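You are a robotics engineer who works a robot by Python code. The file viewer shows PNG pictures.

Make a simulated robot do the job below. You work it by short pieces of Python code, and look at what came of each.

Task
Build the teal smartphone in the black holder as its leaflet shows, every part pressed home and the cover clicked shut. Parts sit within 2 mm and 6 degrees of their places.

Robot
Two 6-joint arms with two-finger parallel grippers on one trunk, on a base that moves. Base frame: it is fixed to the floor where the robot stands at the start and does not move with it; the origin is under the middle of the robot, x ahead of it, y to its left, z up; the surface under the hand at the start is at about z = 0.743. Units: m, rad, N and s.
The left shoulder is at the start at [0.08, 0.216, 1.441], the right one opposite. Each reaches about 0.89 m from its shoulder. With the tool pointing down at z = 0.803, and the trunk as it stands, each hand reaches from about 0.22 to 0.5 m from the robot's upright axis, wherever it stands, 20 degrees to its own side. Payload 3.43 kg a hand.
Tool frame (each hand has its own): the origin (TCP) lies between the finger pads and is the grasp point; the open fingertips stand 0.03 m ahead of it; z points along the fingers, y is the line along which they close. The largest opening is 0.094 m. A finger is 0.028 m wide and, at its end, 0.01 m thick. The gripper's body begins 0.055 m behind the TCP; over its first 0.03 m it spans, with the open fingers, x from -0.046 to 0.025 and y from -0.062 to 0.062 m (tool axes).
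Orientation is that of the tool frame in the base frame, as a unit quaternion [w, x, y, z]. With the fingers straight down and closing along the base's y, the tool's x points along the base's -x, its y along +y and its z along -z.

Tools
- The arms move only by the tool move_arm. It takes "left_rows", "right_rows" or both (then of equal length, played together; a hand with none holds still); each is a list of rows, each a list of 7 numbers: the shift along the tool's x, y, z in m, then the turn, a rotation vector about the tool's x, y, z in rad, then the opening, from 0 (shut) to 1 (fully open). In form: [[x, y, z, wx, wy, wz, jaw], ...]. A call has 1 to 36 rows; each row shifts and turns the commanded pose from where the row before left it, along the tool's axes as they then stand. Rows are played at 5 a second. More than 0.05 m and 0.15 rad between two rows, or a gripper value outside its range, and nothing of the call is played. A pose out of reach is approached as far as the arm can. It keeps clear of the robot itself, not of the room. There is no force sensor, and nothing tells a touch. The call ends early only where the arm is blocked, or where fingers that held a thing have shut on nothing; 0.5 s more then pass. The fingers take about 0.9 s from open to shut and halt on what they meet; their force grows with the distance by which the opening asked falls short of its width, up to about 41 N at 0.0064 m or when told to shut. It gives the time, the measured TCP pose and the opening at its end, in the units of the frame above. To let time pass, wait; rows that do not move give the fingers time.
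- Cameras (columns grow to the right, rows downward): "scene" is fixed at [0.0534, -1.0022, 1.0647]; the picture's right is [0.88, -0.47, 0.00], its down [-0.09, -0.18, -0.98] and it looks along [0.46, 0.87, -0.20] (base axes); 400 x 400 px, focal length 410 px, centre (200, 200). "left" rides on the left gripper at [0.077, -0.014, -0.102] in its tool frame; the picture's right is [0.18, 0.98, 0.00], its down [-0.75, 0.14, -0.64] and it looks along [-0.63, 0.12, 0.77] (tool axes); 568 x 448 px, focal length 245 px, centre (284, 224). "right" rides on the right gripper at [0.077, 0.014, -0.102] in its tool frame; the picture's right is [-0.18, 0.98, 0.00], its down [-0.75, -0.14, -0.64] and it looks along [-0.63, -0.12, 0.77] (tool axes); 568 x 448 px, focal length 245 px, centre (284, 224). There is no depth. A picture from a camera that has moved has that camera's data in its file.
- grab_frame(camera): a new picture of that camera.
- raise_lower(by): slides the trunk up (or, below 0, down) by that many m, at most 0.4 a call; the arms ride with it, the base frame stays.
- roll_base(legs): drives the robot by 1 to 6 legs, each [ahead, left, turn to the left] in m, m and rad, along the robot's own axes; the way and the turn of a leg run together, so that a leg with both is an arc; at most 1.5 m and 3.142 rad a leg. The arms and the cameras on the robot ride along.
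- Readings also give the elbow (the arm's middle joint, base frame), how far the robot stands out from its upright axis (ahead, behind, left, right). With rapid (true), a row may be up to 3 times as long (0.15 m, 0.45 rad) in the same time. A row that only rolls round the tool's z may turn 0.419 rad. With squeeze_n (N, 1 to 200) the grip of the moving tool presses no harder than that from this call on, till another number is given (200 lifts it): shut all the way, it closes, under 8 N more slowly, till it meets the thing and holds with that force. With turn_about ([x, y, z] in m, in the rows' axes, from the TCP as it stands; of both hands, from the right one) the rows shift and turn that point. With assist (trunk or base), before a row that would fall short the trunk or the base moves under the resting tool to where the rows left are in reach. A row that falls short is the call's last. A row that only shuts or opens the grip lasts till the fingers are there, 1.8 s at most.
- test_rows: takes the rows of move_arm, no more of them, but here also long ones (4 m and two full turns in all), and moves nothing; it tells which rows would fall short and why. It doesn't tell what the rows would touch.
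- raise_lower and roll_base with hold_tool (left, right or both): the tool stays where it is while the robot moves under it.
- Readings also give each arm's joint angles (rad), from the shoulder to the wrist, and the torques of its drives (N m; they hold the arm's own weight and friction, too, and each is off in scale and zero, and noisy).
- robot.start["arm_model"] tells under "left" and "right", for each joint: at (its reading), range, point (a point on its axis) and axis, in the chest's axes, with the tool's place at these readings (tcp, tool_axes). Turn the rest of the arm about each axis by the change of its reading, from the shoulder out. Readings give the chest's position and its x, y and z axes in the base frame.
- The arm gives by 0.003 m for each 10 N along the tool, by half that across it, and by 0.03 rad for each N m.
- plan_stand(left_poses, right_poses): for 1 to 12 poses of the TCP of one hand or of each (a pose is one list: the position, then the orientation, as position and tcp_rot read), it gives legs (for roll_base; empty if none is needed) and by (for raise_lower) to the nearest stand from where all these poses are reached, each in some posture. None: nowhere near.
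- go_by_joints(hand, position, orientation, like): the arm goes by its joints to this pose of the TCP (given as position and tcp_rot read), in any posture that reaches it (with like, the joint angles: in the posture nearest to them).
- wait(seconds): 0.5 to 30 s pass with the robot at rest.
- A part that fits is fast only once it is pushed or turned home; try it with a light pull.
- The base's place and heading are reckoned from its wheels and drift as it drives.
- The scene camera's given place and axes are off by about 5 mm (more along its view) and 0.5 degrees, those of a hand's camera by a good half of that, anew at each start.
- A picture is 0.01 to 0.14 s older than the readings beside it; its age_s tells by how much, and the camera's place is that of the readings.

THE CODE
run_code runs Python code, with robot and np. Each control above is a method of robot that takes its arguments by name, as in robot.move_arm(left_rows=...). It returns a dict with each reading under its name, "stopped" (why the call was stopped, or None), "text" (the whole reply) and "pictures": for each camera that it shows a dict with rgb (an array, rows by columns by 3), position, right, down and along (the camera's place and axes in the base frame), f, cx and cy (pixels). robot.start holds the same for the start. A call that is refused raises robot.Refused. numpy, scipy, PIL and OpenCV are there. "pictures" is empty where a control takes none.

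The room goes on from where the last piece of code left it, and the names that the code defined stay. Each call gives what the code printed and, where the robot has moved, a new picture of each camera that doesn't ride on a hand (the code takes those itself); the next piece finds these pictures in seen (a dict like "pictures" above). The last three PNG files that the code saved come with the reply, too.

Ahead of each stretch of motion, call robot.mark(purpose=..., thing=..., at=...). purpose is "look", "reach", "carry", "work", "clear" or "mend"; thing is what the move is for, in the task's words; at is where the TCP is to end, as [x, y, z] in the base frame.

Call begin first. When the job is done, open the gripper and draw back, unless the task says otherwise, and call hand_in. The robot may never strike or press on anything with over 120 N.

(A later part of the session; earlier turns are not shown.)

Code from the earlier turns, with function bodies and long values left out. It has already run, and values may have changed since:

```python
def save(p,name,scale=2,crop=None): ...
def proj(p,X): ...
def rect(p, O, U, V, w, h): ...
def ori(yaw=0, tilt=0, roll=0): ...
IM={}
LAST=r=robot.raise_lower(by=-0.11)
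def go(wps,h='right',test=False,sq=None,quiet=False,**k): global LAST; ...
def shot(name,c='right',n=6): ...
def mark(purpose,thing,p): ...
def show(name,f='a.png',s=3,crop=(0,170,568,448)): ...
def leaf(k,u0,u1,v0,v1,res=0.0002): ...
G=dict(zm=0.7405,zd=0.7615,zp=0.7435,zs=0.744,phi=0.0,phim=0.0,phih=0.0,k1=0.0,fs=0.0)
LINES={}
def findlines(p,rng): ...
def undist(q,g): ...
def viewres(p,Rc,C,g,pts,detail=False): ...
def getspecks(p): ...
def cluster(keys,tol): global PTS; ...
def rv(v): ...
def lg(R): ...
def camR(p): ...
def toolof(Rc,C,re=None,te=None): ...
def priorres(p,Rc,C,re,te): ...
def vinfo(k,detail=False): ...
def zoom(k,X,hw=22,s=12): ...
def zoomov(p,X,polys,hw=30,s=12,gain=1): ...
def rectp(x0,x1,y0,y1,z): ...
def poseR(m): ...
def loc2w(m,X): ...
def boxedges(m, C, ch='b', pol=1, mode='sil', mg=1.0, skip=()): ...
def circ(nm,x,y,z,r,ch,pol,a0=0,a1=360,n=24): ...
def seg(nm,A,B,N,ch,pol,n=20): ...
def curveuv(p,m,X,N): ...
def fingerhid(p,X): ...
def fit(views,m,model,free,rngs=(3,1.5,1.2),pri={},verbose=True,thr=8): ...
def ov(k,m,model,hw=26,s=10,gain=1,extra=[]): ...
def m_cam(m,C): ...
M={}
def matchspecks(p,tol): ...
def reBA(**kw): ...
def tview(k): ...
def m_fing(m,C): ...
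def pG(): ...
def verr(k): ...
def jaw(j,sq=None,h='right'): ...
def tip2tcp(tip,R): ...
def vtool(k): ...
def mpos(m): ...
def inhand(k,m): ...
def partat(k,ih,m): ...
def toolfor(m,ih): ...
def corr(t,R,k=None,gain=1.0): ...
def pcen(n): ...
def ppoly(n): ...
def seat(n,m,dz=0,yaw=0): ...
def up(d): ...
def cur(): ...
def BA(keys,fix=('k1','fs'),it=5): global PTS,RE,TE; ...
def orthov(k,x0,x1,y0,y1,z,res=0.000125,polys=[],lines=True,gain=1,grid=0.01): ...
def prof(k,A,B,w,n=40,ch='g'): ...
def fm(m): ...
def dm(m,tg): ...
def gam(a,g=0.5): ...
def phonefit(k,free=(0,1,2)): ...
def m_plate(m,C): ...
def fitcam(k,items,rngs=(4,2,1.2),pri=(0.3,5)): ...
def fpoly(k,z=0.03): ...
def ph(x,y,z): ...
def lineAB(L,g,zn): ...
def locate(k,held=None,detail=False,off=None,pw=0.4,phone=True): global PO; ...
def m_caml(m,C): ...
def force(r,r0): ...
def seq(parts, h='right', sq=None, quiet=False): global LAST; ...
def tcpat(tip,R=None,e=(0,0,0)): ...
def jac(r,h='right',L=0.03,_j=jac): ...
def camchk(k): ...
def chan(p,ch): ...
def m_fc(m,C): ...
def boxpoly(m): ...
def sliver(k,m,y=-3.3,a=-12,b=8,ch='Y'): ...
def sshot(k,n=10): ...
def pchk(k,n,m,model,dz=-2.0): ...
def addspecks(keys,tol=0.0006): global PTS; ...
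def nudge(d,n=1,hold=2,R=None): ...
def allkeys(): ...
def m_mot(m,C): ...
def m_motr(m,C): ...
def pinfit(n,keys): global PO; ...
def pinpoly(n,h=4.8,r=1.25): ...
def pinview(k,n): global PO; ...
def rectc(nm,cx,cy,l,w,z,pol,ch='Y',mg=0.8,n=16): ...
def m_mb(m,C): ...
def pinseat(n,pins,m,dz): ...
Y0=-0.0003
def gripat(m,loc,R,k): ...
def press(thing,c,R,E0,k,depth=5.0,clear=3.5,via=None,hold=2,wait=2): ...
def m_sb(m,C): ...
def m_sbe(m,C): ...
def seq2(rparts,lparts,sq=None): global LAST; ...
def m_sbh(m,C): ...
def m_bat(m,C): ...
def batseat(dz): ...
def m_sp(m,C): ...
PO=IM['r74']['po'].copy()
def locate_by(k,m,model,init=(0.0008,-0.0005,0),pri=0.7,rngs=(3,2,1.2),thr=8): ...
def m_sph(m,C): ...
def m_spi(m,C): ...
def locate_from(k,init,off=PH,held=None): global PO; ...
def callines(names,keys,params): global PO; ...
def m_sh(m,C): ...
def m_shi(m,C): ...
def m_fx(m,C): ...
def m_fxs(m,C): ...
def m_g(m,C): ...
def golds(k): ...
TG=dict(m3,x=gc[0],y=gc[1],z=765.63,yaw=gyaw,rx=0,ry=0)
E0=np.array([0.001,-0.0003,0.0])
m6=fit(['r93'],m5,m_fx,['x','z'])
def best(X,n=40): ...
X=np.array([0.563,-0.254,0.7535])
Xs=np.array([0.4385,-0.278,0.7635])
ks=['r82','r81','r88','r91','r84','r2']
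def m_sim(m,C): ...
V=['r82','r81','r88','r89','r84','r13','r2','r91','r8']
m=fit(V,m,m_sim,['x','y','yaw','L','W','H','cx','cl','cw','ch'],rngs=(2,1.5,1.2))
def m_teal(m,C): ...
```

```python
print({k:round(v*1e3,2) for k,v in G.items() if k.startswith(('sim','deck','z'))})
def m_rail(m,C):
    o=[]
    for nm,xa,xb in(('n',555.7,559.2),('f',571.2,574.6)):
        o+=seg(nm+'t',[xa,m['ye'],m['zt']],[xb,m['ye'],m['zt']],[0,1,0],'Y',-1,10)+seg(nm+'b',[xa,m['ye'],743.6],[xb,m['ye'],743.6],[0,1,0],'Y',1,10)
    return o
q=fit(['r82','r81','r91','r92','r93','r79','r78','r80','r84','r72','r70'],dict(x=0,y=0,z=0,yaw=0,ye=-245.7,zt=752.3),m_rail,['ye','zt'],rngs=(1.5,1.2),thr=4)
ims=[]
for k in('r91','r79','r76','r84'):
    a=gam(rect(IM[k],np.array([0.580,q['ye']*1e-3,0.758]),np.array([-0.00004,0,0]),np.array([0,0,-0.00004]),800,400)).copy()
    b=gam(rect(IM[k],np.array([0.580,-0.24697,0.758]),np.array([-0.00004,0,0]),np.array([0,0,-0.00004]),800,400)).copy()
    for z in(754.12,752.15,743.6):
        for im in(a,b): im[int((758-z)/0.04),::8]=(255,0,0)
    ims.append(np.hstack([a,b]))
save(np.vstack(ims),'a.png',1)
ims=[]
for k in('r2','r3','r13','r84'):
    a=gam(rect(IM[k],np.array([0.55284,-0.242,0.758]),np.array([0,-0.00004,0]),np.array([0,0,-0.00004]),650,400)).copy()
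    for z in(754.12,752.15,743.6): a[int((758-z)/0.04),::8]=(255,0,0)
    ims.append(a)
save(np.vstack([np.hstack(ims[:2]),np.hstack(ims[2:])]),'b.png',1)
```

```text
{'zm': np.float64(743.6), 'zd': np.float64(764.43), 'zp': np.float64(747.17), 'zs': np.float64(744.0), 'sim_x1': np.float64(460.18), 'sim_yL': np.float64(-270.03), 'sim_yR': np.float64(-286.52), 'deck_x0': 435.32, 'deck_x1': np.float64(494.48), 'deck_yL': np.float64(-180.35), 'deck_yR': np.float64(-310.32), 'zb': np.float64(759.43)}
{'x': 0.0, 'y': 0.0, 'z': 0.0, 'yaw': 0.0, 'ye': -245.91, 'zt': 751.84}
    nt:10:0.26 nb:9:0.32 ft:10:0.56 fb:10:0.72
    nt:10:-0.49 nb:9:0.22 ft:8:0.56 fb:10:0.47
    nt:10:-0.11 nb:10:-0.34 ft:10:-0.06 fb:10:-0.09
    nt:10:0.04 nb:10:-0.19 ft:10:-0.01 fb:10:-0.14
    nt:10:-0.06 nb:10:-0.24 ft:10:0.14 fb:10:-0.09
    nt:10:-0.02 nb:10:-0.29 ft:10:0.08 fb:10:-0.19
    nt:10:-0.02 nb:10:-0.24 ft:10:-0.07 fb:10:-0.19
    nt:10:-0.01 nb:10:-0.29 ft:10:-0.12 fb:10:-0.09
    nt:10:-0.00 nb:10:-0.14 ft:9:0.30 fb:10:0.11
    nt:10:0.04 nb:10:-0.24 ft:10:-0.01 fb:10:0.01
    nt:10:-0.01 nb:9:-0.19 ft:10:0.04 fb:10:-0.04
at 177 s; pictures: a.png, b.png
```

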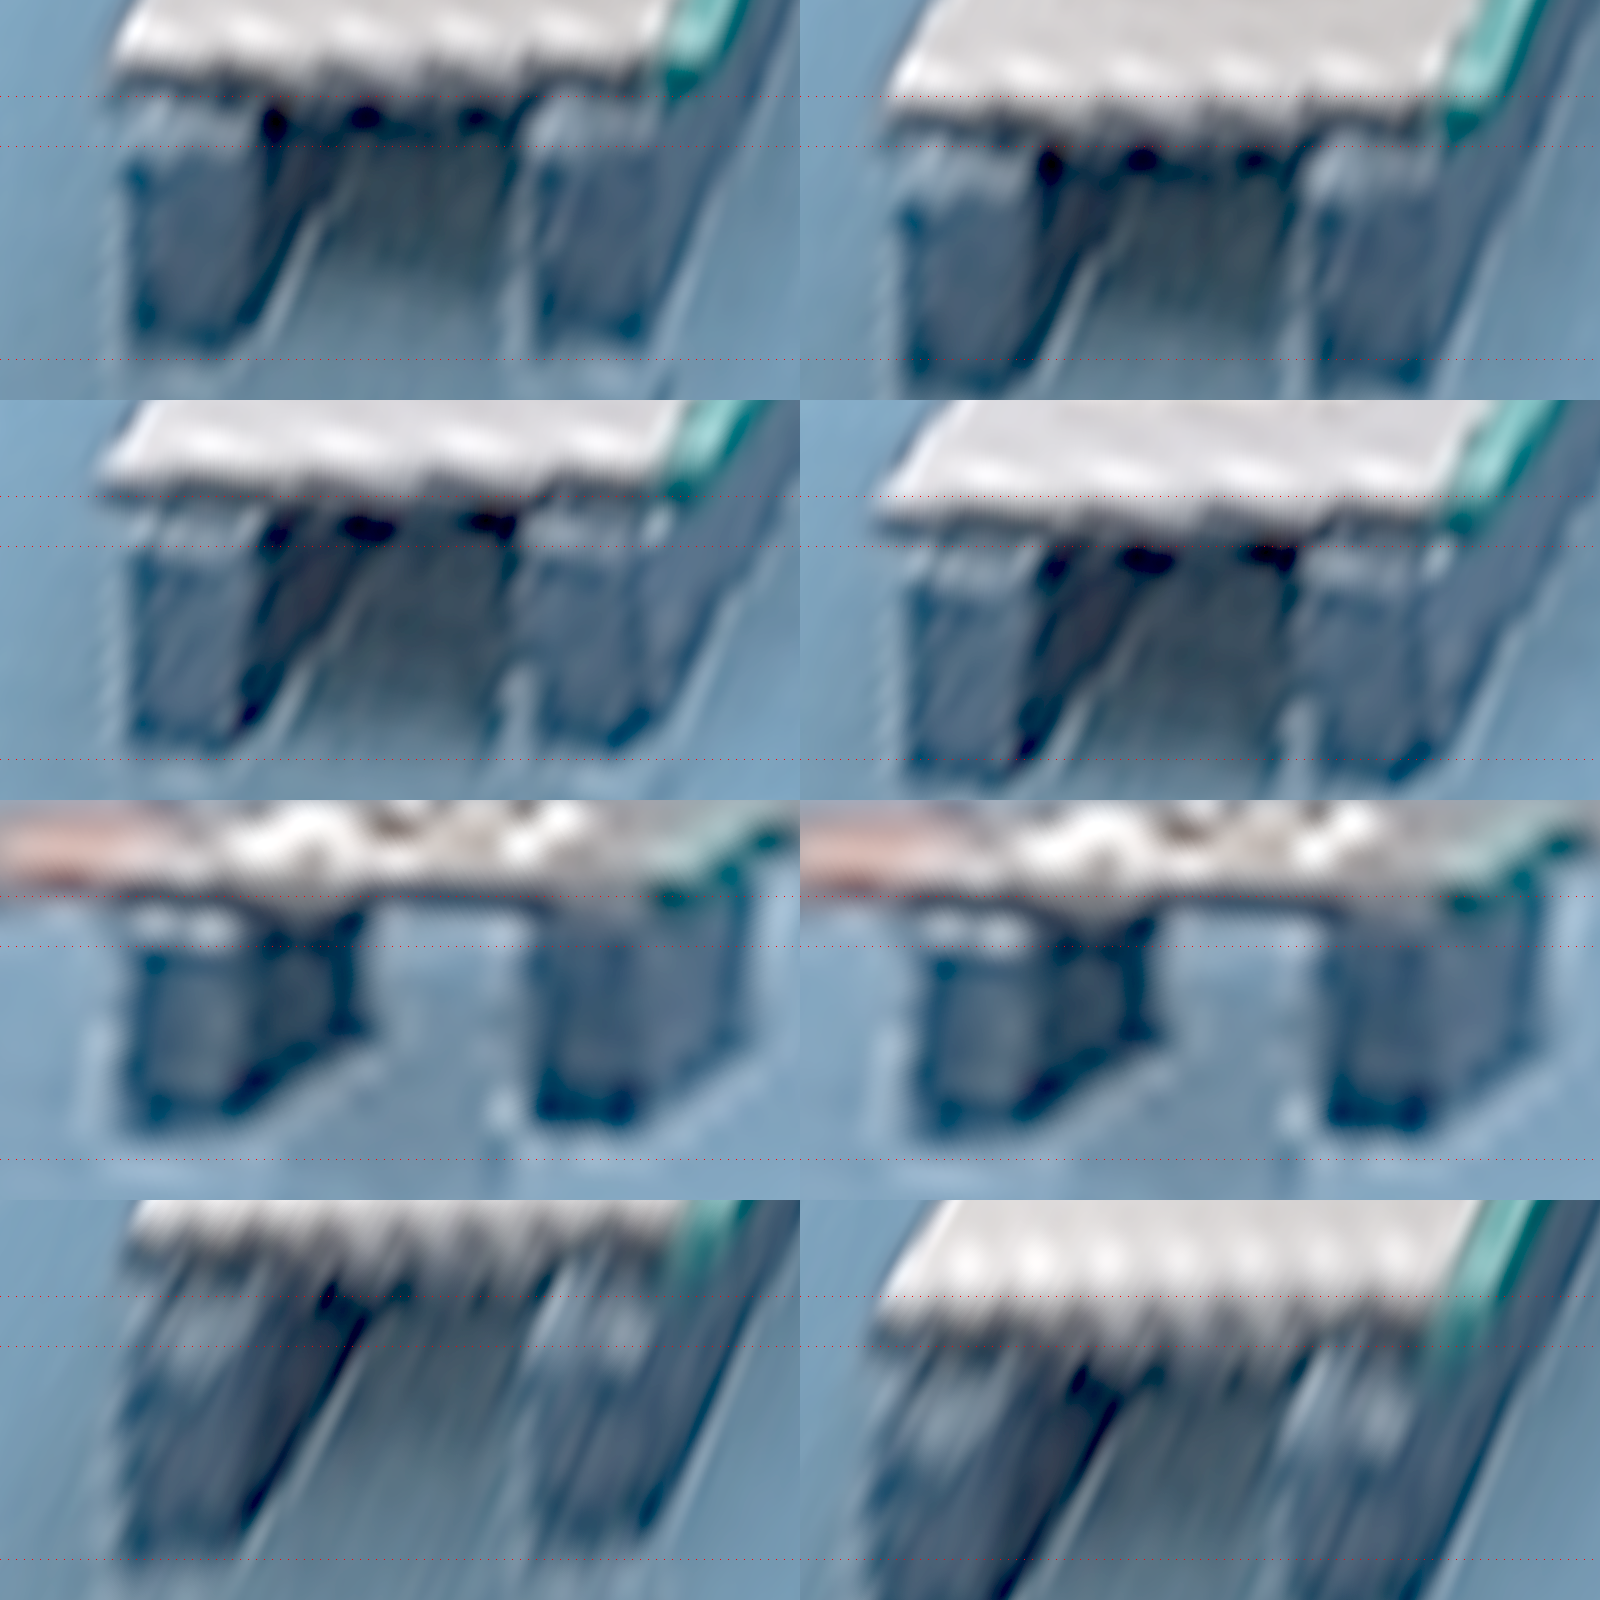

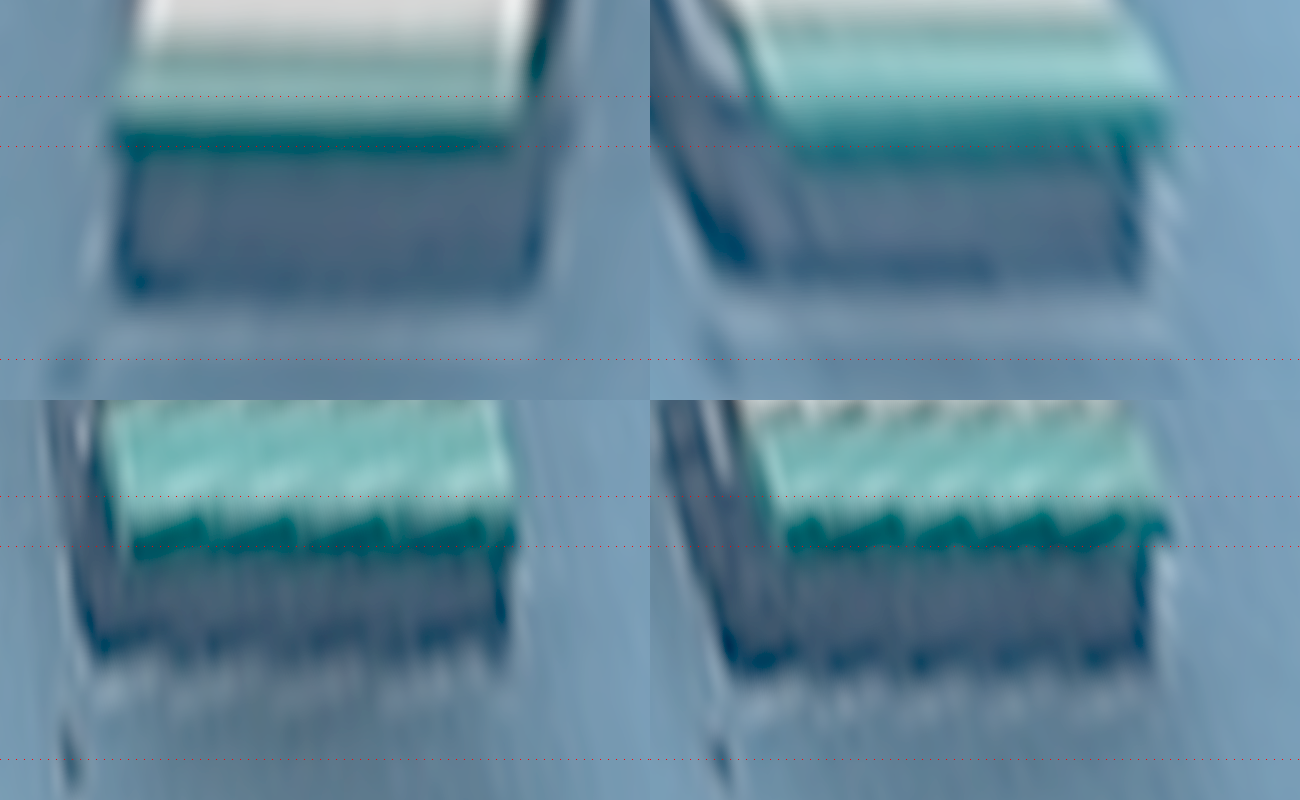

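```python
c0=cur();p1=c0+[0.002,0,0.018];mark('clear','flex cable',p1)
seq([([(c0+up(0.009),None,None)],dict(n=1)),([(p1,None,0.023)],dict(n=2))],sq=20);LASTERR=E0.copy()
shot('r94');locate('r94',detail=True)
m7=fit(['r94'],m6,m_fx,['x','z','yaw','rx']);print(dm(m7,TG));m7=fit(['r94'],m6,m_fx,['x','y','z','yaw']);print(dm(m7,TG))
save(ov('r94',m7,m_fx,70,9),'b.png',1)
```

```text
t 178.3 stopped: None cmd [ 0.4705 -0.2325  0.8101] [-89.6  -0.    0. ] | fk-cmd mm [ 1.1 -0.6  0.6] read-cmd [ 1.  -0.7 -1.1] drot [-0.23 -0.11  0.1 ] open 0.023 tq [0.24, 9.73, 0.07, 7.98, 0.03, 0.04, -0.01]
r94 vis-cmd [ 1.17 -0.51  0.01] deg [-0.23 -0.04  0.08] sc [21.1, 21.3, 21.3, 21.1, 21.3] tip [ 471.69 -233.13  780.11] PO [-0.13 -0.12  5.3 ]
    deck_x0:47:-0.00 deck_x1:29:0.00 pl_x0:9:-0.10 pl_yL:86:-0.00 pl_x1#3:9:-0.10 mat_x1:27:0.00 mat_x0:24:0.10 specks:13:0.12
{'x': 469.53, 'y': -232.85, 'z': 765.55, 'yaw': 0.07, 'L': 8.25, 'W': 72.0, 'D': 66.9, 'pw': 5.07, 'H': 2.77, 'rx': 0.07, 'ry': 0.07}
    Lx+:12:0.04 Ly+:12:-0.01 Lx-:12:0.01 Ly-:11:0.41 Rx+:12:-0.09 Ry+:12:-0.11 Rx-:12:-0.11 Ry-:12:-0.09
OFF x=-0.09 y=0.12 z=-0.08 yaw=-0.33 ry=0.07 rx=0.07
{'x': 469.53, 'y': -232.83, 'z': 765.61, 'yaw': 0.06, 'L': 8.25, 'W': 72.0, 'D': 66.9, 'pw': 5.07, 'H': 2.77, 'rx': 0.11, 'ry': 0.07}
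    Lx+:12:0.04 Ly+:12:0.00 Lx-:12:0.01 Ly-:11:0.40 Rx+:12:-0.08 Ry+:12:-0.10 Rx-:12:-0.12 Ry-:12:-0.09
OFF x=-0.09 y=0.15 z=-0.02 yaw=-0.34 ry=0.07 rx=0.11
at 178 s; pictures: scene, b.png
```

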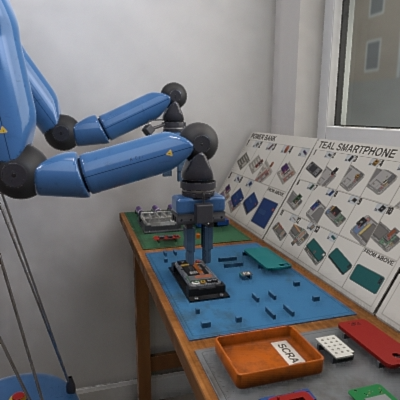

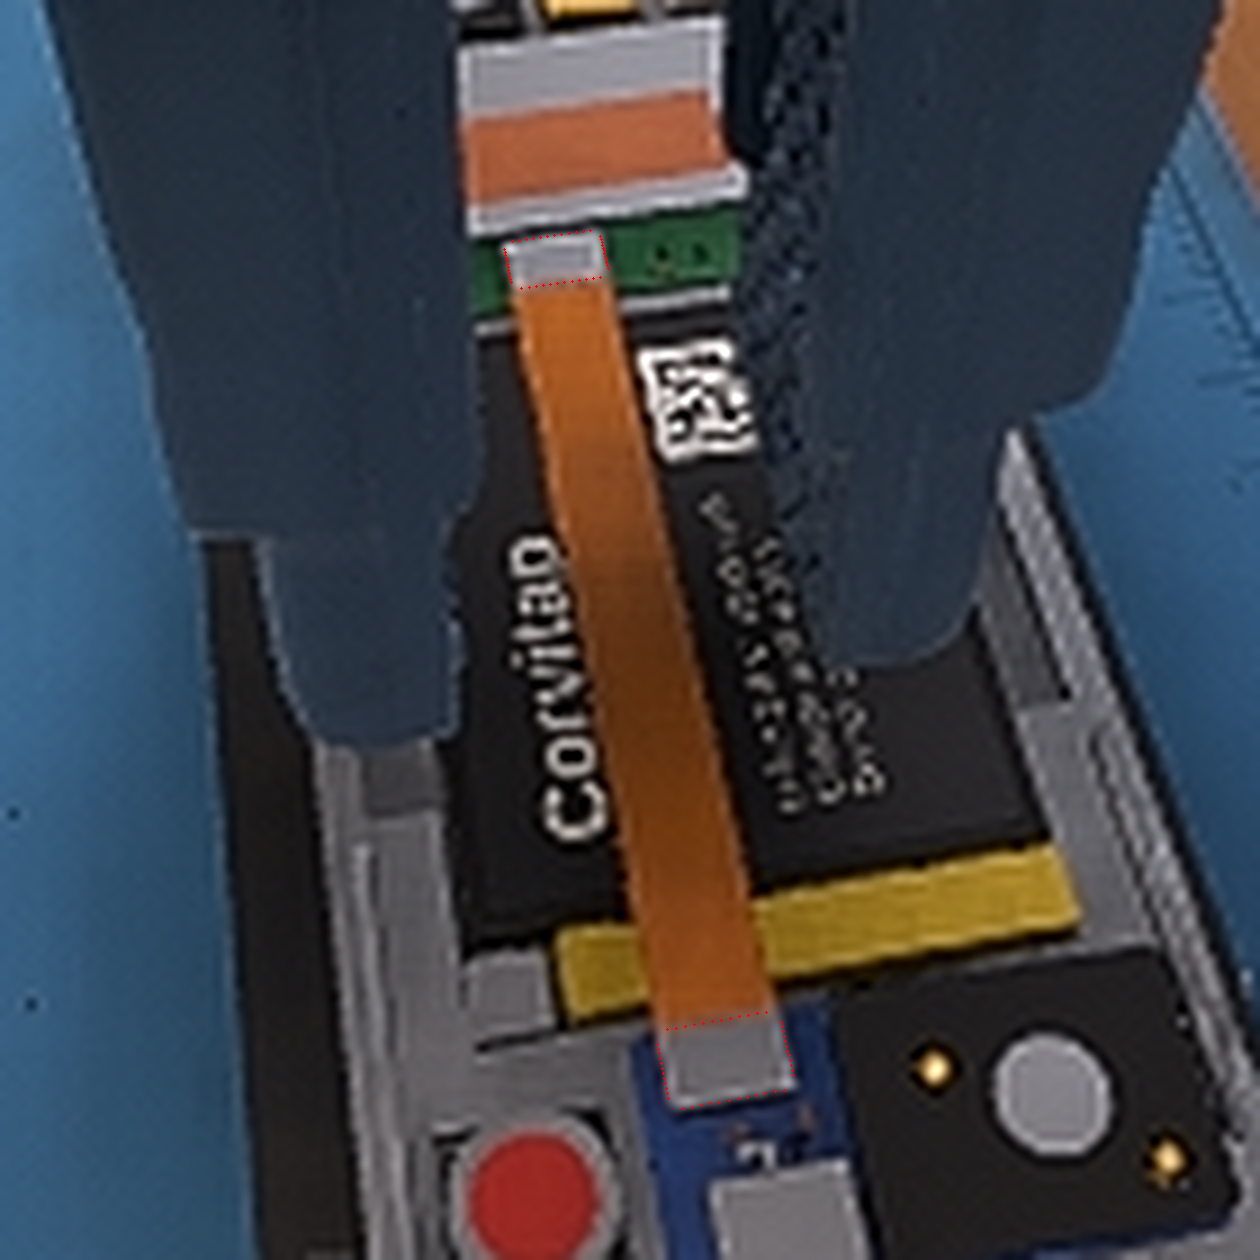

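```python
M['fx_placed']=m7
ims=[]
for k in('r4','r81'):
    p=IM[k];t,R=vtool(k);j=p['read']['right_opening']
    for s in(1,-1):
        O=t+R@[-0.025,s*j/2+Y0,0.0];a=gam(rect(p,O,R@[0.0001,0,0],R@[0,0,0.0001],500,400)).copy()
        a[300,::6]=(255,0,0);a[::6,110]=(255,0,0);a[::6,390]=(255,0,0);ims.append(a)
    print(j)
save(np.vstack([np.hstack(ims[:2]),np.hstack(ims[2:])]),'a.png',1.5)
m=M['sim'];R=ori(m['yaw']);pg=tcpat(loc2w(m,[-17.5,0,0])*1e3,R,E0);c0=cur()
go([(pg+up(0.025),R,0.023),(pg,R,None),(pg+up(0.03),R,None),(tcpat([400,-278,780],R),R,None),(tcpat([400,-278,762],R),R,None),(tcpat([421,-278,762],R),R,None)],test=True)
print(LAST['right_joint angles'] if 'right_joint angles' in LAST else LAST.keys())
```

```text
0.0938
0.0556
22 every row is in reach
[0.311, -0.005, 0.0, 1.841, -0.003, -1.833, 1.456]
at 178 s; pictures: scene, a.png
```

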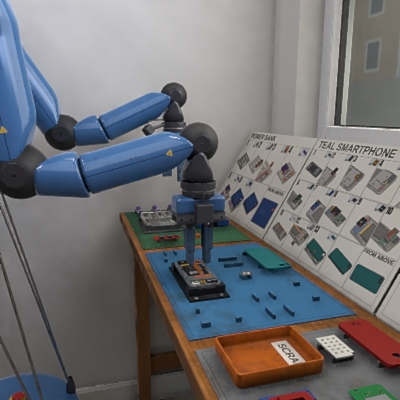

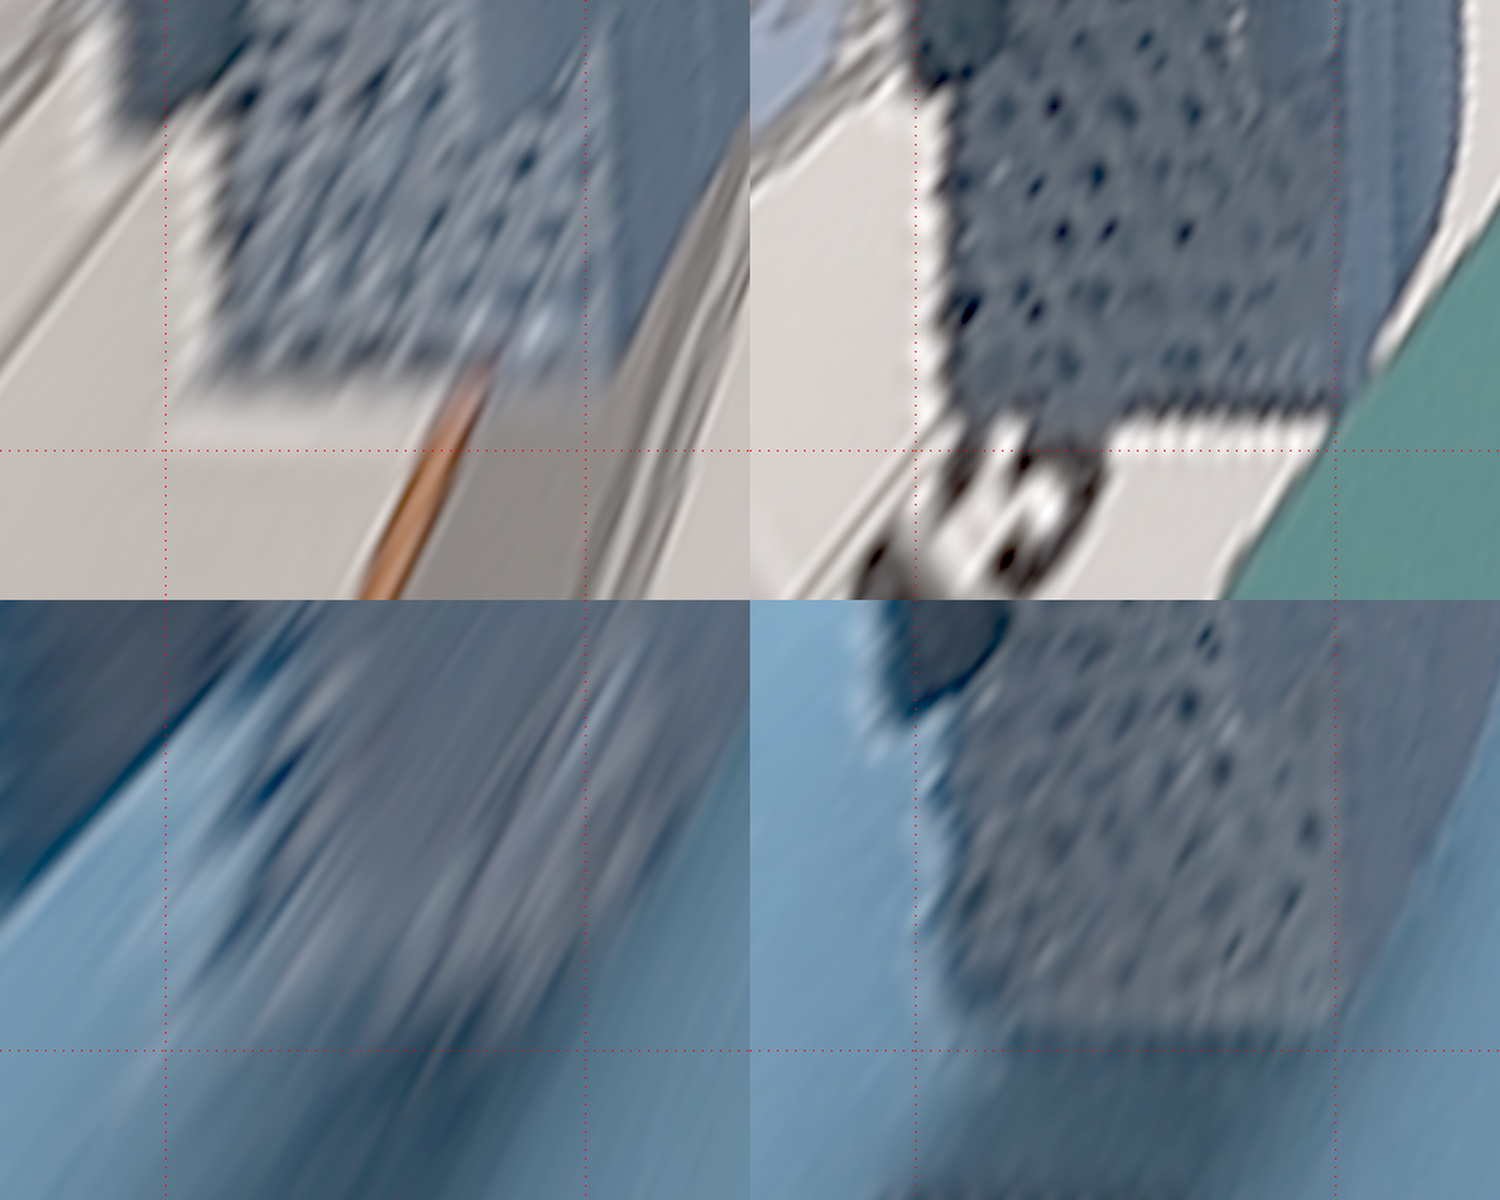

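```python
m=M['sim'];R=ori(m['yaw']);E0=np.array([0.0008,-0.0002,0.0]);pg=tcpat(loc2w(m,[-16,0,0.2])*1e3,R,E0)-R@[0,Y0,0];c0=cur()
mark('reach','SIM tray',pg)
seq([([((c0+pg)/2*[1,1,0]+up(0.816),ori(-45),None),(pg+up(0.014),R,0.022)],dict(w=0.14)),([(pg+up(0.003),R,None)],dict(n=2)),3]);LASTERR=E0.copy()
shot('r95');locate('r95',detail=True)
m2=fit(['r95'],m,m_sim,['x','y','yaw']);show('r95');save(ov('r95',m2,m_sim,40,12),'b.png',1)
```

```text
t 181.9 stopped: None cmd [ 0.5481 -0.2543  0.7853] [ 0.4 -0.   0. ] | fk-cmd mm [ 0.8 -1.1  0.6] read-cmd [ 0.4 -0.4 -1.5] drot [-0.13  0.1  -0.4 ] open 0.023 tq [0.05, 13.23, 0.1, 8.6, 0.01, -0.03, 0.02]
r95 vis-cmd [ 0.8  -0.46  0.43] deg [-0.03  0.11 -0.36] sc [20.5, 20.4, 20.4, 20.4, 20.4] tip [ 548.8  -254.8   755.78] PO [-0.29  0.02  2.21]
    deck_x1:120:-0.00 deck_yL:12:-0.00 deck_yR:42:-0.00 pl_yL:30:-0.10 pl_yR:68:0.00 pl_x1#3:4:-0.25 mat_yR:46:0.00 mat_yL:22:-0.00 specks:14:0.18
{'x': 564.81, 'y': -255.08, 'z': 752.15, 'yaw': 0.83, 'L': 24.04, 'W': 15.48, 'H': 1.97, 'tw': 2.0, 'cx': 1.27, 'cl': 12.35, 'cw': 8.81, 'ch': 0.38, 'rx': 0.0, 'ry': 0.0}
    x1:24:0.10 yL:11:-0.44 yR:24:-0.27 tb:20:0.14 cx+:4:1.15 cy+:5:-1.02 cy-:7:0.82
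at 182 s; pictures: scene, a.png, b.png
```

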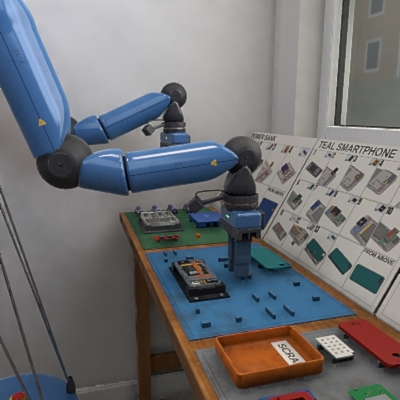

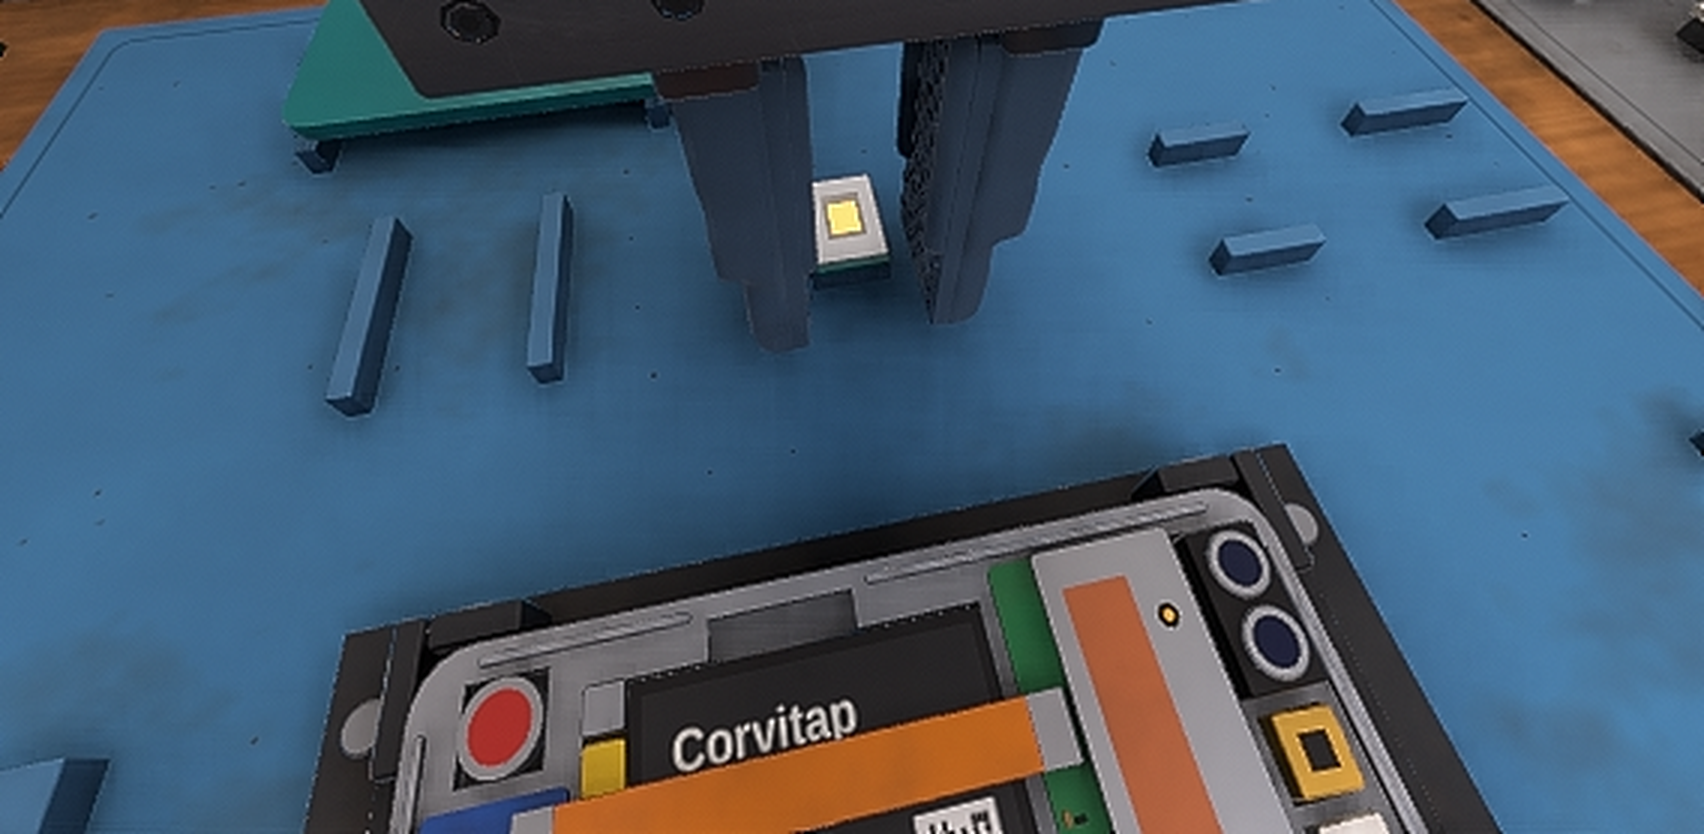

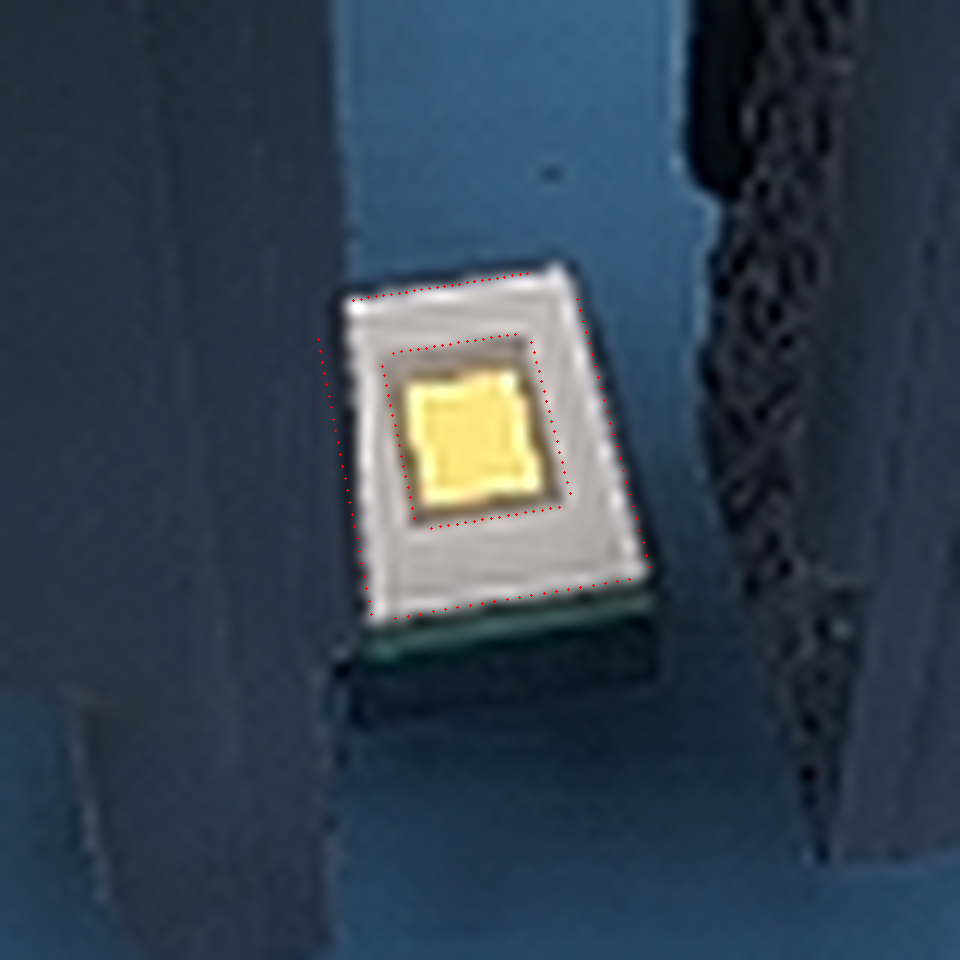

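```python
def m_simg(m,C): return rectc('g',m['gx'],0,m['gl'],m['gw'],m['H']+m['gh'],1,ch='B',n=12,mg=0.6)
q=fit(V,dict(m,gx=0.6,gl=8,gw=6.4,gh=0.5),m_simg,['gx','gl','gw','gh'],rngs=(1.5,1.2),verbose=False);print(q);M['sim']=m=q
def m_sim2(m,C): return [e for e in m_sim(m,C)[:4] if e[0]!='yL']+rectc('c',m['cx'],0,m['cl'],m['cw'],m['H']+m['ch'],1)+rectc('g',m['gx'],0,m['gl'],m['gw'],m['H']+m['gh'],-1,n=12,mg=0.6)
m2=fit(['r95'],m,m_sim2,['x','y','yaw'],rngs=(1.5,1.2))
R=ori(m['yaw']+0.15,0.1);pg=gripat(m,[-16,0,0.45],R,'r95')
seq([([(pg,R,None)],dict(n=2)),3])
shot('r96');locate('r96',detail=True);m2=fit(['r96'],m,m_sim2,['x','y','yaw'],rngs=(1.5,1.2))
```

```text
{'x': 564.8551442368797, 'y': -254.71060035596062, 'z': 752.15, 'yaw': 0.3906448221867328, 'L': 24.04495090694276, 'W': 15.47961441457585, 'H': 1.9707784287192565, 'tw': 2.0, 'cx': 1.2677108704110078, 'cl': 12.354540691951327, 'cw': 8.814623632560647, 'ch': 0.3754317137895389, 'rx': 0, 'ry': 0, 'gx': 0.6332493697129714, 'gl': 7.6798124191022925, 'gw': 6.213167445695996, 'gh': 0.408517401612856}
{'x': 564.85, 'y': -254.81, 'z': 752.15, 'yaw': 0.67, 'L': 24.04, 'W': 15.48, 'H': 1.97, 'tw': 2.0, 'cx': 1.27, 'cl': 12.35, 'cw': 8.81, 'ch': 0.38, 'rx': 0.0, 'ry': 0.0, 'gx': 0.63, 'gl': 7.68, 'gw': 6.21, 'gh': 0.41}
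    x1:24:0.09 yR:24:0.15 tb:20:0.21 cx+:16:-0.01 cy+:16:0.00 cx-:16:-0.19 cy-:16:-0.20 gx+:12:0.44 gy+:12:0.30 gx-:12:0.41 gy-:12:0.20
t 183.0 stopped: None cmd [ 0.5481 -0.254   0.7822] [0.5 0.1 0. ] | fk-cmd mm [ 0.5 -1.4 -0.1] read-cmd [ 1.3 -1.  -0.8] drot [-0.01  0.21 -0.09] open 0.023 tq [0.04, 13.5, 0.03, 8.49, 0.02, -0.06, 0.01]
r96 vis-cmd [ 0.95 -0.71  0.37] deg [-0.05  0.21  0.  ] sc [20.2, 20.2, 20.2, 20.2, 20.2] tip [ 548.95 -254.77  752.54] PO [-0.34  0.05  1.84]
    deck_x1:120:-0.00 deck_yL:12:0.05 deck_yR:41:-0.00 pl_yL:29:-0.10 pl_yR:22:-0.00 pl_x1#3:4:-0.15 mat_yR:45:0.10 mat_yL:20:-0.00 nt_yR:4:0.05 specks:13:0.19
{'x': 564.8, 'y': -254.79, 'z': 752.15, 'yaw': 0.49, 'L': 24.04, 'W': 15.48, 'H': 1.97, 'tw': 2.0, 'cx': 1.27, 'cl': 12.35, 'cw': 8.81, 'ch': 0.38, 'rx': 0.0, 'ry': 0.0, 'gx': 0.63, 'gl': 7.68, 'gw': 6.21, 'gh': 0.41}
    x1:24:0.10 yR:24:0.09 tb:20:0.10 cx+:16:-0.10 cy+:16:-0.08 cx-:16:-0.20 cy-:16:-0.21 gx+:12:0.35 gy+:12:0.41 gx-:12:0.35 gy-:12:0.24
at 183 s; pictures: scene
```

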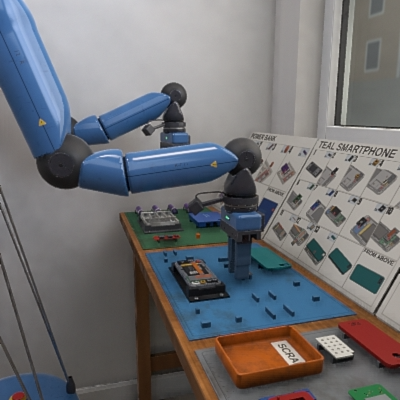

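```python
jaw(0,sq=5)
HELD=(-.03,-.003,-.009,.009,.027,.031)
shot('r97');locate('r97',detail=True,held=HELD)
mq=fit(['r95','r96'],m,m_sim2,['cl','cw','gl','gw'],rngs=(1.5,1.2),verbose=False)
m3=fit(['r97'],mq,m_sim2,['x','y','yaw'],rngs=(1.5,1.2));IH=inhand('r97',m3)
m3z=fit(['r97'],mq,m_sim2,['z','y','yaw','ry'],rngs=(1.5,1.2));inhand('r97',m3z)
save(np.hstack([ov('r97',mq,m_sim2,35,12),zoom('r97',mpos(mq),35,12)]),'b.png',1)
```

```text
t 184.6 stopped: None cmd [ 0.5481 -0.254   0.7822] [0.5 0.1 0. ] | fk-cmd mm [ 0.3 -0.5  0. ] read-cmd [ 1.2 -0.8 -1.1] drot [-0.31 -0.28  0.02] open 0.0178 tq [-0.15, 15.53, 0.09, 10.58, -0.17, -0.05, 0.04]
r97 vis-cmd [ 0.88 -0.57  0.05] deg [-0.17 -0.21  0.01] sc [18.2, 18.2, 18.2, 18.1, 18.1] tip [ 549.1  -254.7   752.22] PO [-0.31  0.03  1.49]
    deck_x1:120:-0.00 deck_yL:12:-0.10 deck_yR:40:0.00 pl_yL:29:-0.20 pl_x1#3:4:-0.10 mat_yR:44:0.00 mat_yL:20:-0.00 nt_yR:4:-0.00 specks:13:0.20
{'x': 564.8, 'y': -254.77, 'z': 752.15, 'yaw': -0.12, 'L': 24.04, 'W': 15.48, 'H': 1.97, 'tw': 2.0, 'cx': 1.27, 'cl': 12.11, 'cw': 8.65, 'ch': 0.38, 'rx': 0.0, 'ry': 0.0, 'gx': 0.63, 'gl': 8.33, 'gw': 6.63, 'gh': 0.41}
    x1:18:0.09 yR:24:0.10 tb:17:0.11 cx+:13:-0.01 cy+:12:0.45 cx-:16:0.01 cy-:16:-0.10 gx+:12:0.14 gy+:12:-0.10 gx-:12:0.01 gy-:12:-0.00
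inhand mm [-15.7   -0.22  30.15] ypr [-0.67  0.31  0.17]
{'x': 564.86, 'y': -254.78, 'z': 752.11, 'yaw': -0.09, 'L': 24.04, 'W': 15.48, 'H': 1.97, 'tw': 2.0, 'cx': 1.27, 'cl': 12.11, 'cw': 8.65, 'ch': 0.38, 'rx': 0.0, 'ry': -0.38, 'gx': 0.63, 'gl': 8.33, 'gw': 6.63, 'gh': 0.41}
    x1:18:0.03 yR:24:0.14 tb:17:0.01 cx+:13:-0.11 cy+:12:0.46 cx-:16:-0.05 cy-:16:-0.11 gx+:12:0.09 gy+:12:-0.09 gx-:12:0.00 gy-:12:-0.01
inhand mm [-15.76  -0.23  30.19] ypr [-0.63 -0.08  0.17]
at 185 s; pictures: scene, b.png
```

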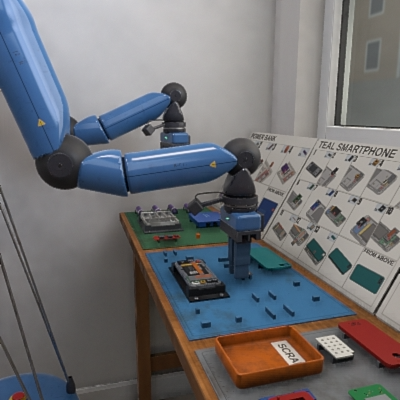

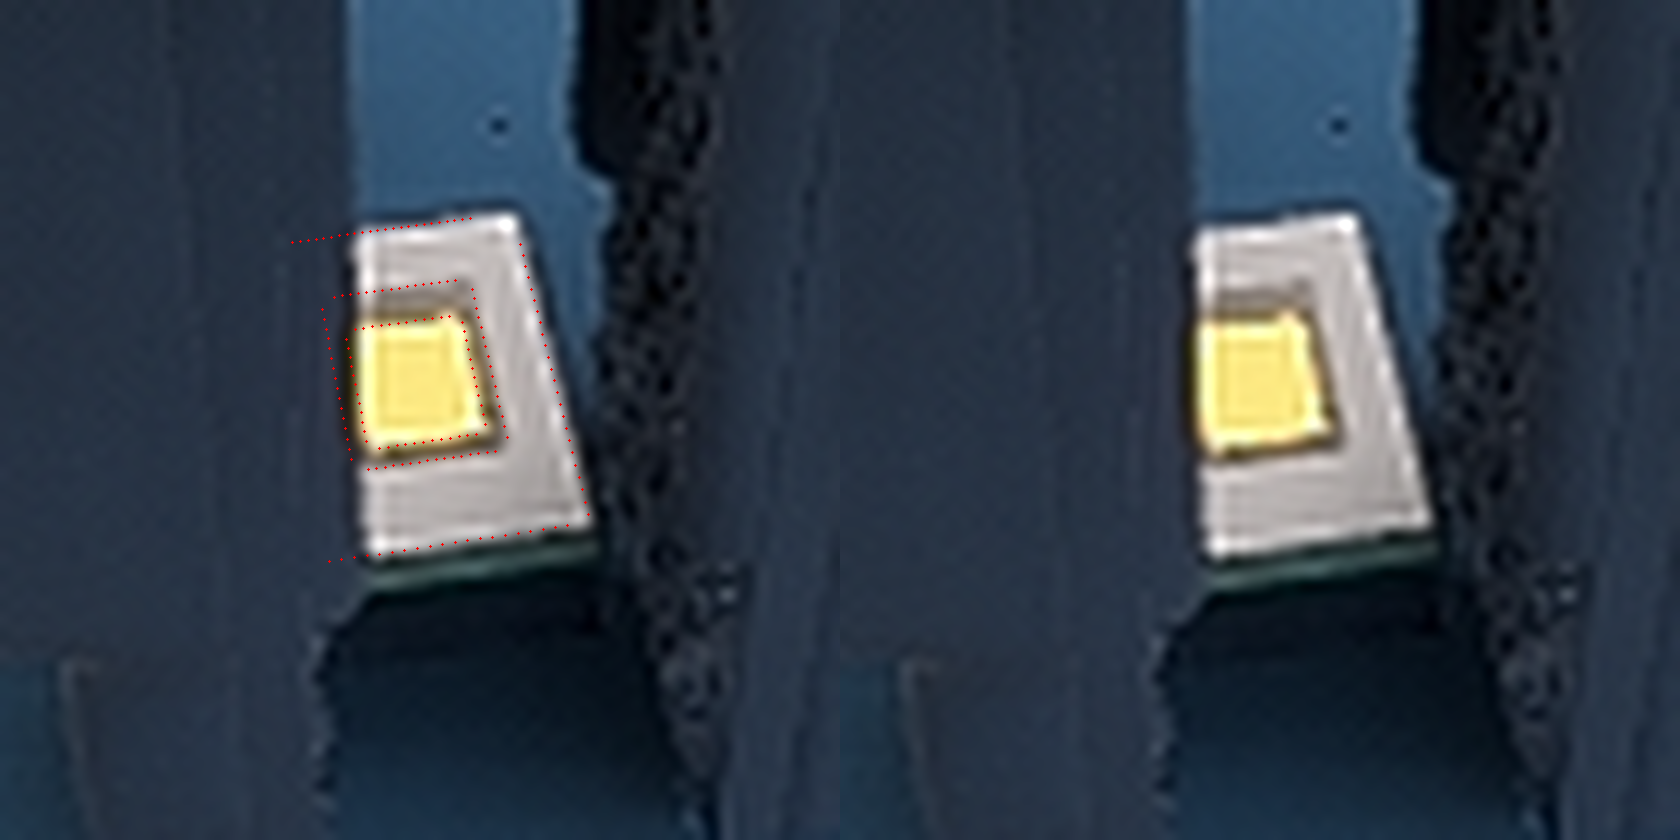

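```python
mark('mend','SIM tray',cur()+up(0.0005))
seq([([(None,None,0.021)],dict(n=1)),([(cur()+[0,0.0001,0.0005],None,None)],dict(n=1)),2],sq=20)
shot('r98');locate('r98',detail=True,held=HELD);m2=fit(['r98'],mq,m_sim2,['x','y','yaw'],rngs=(1.5,1.2))
```

```text
t 186.4 stopped: None cmd [ 0.5481 -0.2539  0.7827] [0.5 0.1 0. ] | fk-cmd mm [ 0.5 -0.6  0.8] read-cmd [1.4 0.8 0.4] drot [-0.32 -0.16  0.02] open 0.0209 tq [0.15, 14.0, 0.13, 8.06, 0.0, 0.11, 0.0]
r98 vis-cmd [ 0.43 -0.3   0.68] deg [-0.18 -0.15  0.  ] sc [19.4, 19.5, 19.4, 19.1, 17.5] tip [ 548.62 -254.34  753.34] PO [-0.29  0.05  1.58]
    deck_x1:120:-0.00 deck_yL:13:0.10 deck_yR:42:-0.10 pl_yL:31:-0.10 pl_yR:5:0.10 pl_x1#3:4:-0.10 mat_yR:46:0.00 mat_yL:20:-0.00 specks:12:0.15
{'x': 564.81, 'y': -254.77, 'z': 752.15, 'yaw': 0.45, 'L': 24.04, 'W': 15.48, 'H': 1.97, 'tw': 2.0, 'cx': 1.27, 'cl': 12.11, 'cw': 8.65, 'ch': 0.38, 'rx': 0.0, 'ry': 0.0, 'gx': 0.63, 'gl': 8.33, 'gw': 6.63, 'gh': 0.41}
    x1:23:0.09 yR:24:0.10 tb:20:0.11 cx+:16:-0.00 cy+:16:0.05 cx-:16:-0.09 cy-:16:-0.10 gx+:12:-0.06 gy+:12:-0.00 gx-:12:0.01 gy-:12:-0.05
at 186 s; pictures: scene
```

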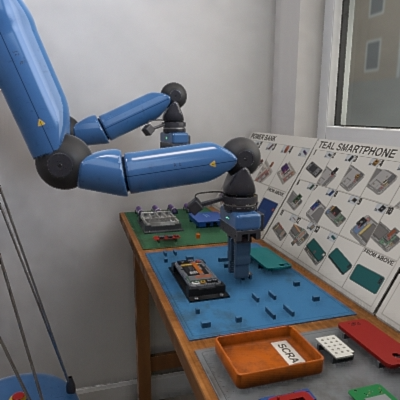

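```python
mark('reach','SIM tray',cur()-up(0.0011));r0=LAST
jaw(0.0166)
if LAST['right_opening']<0.0174:
    nudge([0,0,-1.2],n=1,hold=2);print(force(LAST,r0))
shot('r99');locate('r99',detail=True,held=HELD)
def m_sim3(m,C):
    o=[]
    for nm,X,N,ch,pol in m_sim2(m,C):
        if nm in('cy+','gy+'): continue
        k=X[:,1]<m.get('ym',1.0)
        if k.sum()>3:o.append((nm,X[k],N[k],ch,pol))
    return o
m2=fit(['r99'],mq,m_sim3,['x','y','yaw'],rngs=(1.5,1.2))
save(np.hstack([ov('r99',m2,m_sim3,35,12),zoom('r99',mpos(mq),35,12)]),'b.png',1)
```

```text
t 187.1 stopped: None cmd [ 0.5481 -0.2539  0.7827] [0.5 0.1 0. ] | fk-cmd mm [ 1.6 -0.7  1. ] read-cmd [1.6 0.7 0. ] drot [-0.32 -0.16  0.02] open 0.0172 tq [0.13, 13.64, 0.11, 8.47, 0.0, -0.03, 0.01]
t 187.8 stopped: None cmd [ 0.5481 -0.2539  0.7815] [0.5 0.1 0. ] | fk-cmd mm [ 1.2 -0.7  1.6] read-cmd [ 1.4 -0.8  0.8] drot [-0.32 -0.16  0.02] open 0.0172 tq [0.05, 13.91, 0.1, 8.45, -0.01, 0.01, 0.01]
[ 0.5 -0.1 -1.1]
r99 vis-cmd [ 0.88 -0.32  1.23] deg [-0.19 -0.13  0.02] sc [16.5, 16.7, 16.8, 16.7, 16.8] tip [ 549.06 -254.36  752.7 ] PO [-0.3   0.04  1.51]
    deck_x1:120:-0.00 deck_yL:12:-0.05 deck_yR:40:0.00 pl_yL:29:-0.20 pl_x1#3:4:-0.10 mat_yR:45:0.00 mat_yL:20:-0.00 specks:12:0.20
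{'x': 564.84, 'y': -254.7, 'z': 752.15, 'yaw': -0.17, 'L': 24.04, 'W': 15.48, 'H': 1.97, 'tw': 2.0, 'cx': 1.27, 'cl': 12.11, 'cw': 8.65, 'ch': 0.38, 'rx': 0.0, 'ry': 0.0, 'gx': 0.63, 'gl': 8.33, 'gw': 6.63, 'gh': 0.41}
    x1:14:0.05 yR:11:0.01 tb:11:0.10 cx+:10:0.05 cx-:10:-0.10 cy-:16:0.02 gx+:8:0.00 gx-:8:-0.00 gy-:12:-0.03
at 188 s; pictures: scene, b.png
```

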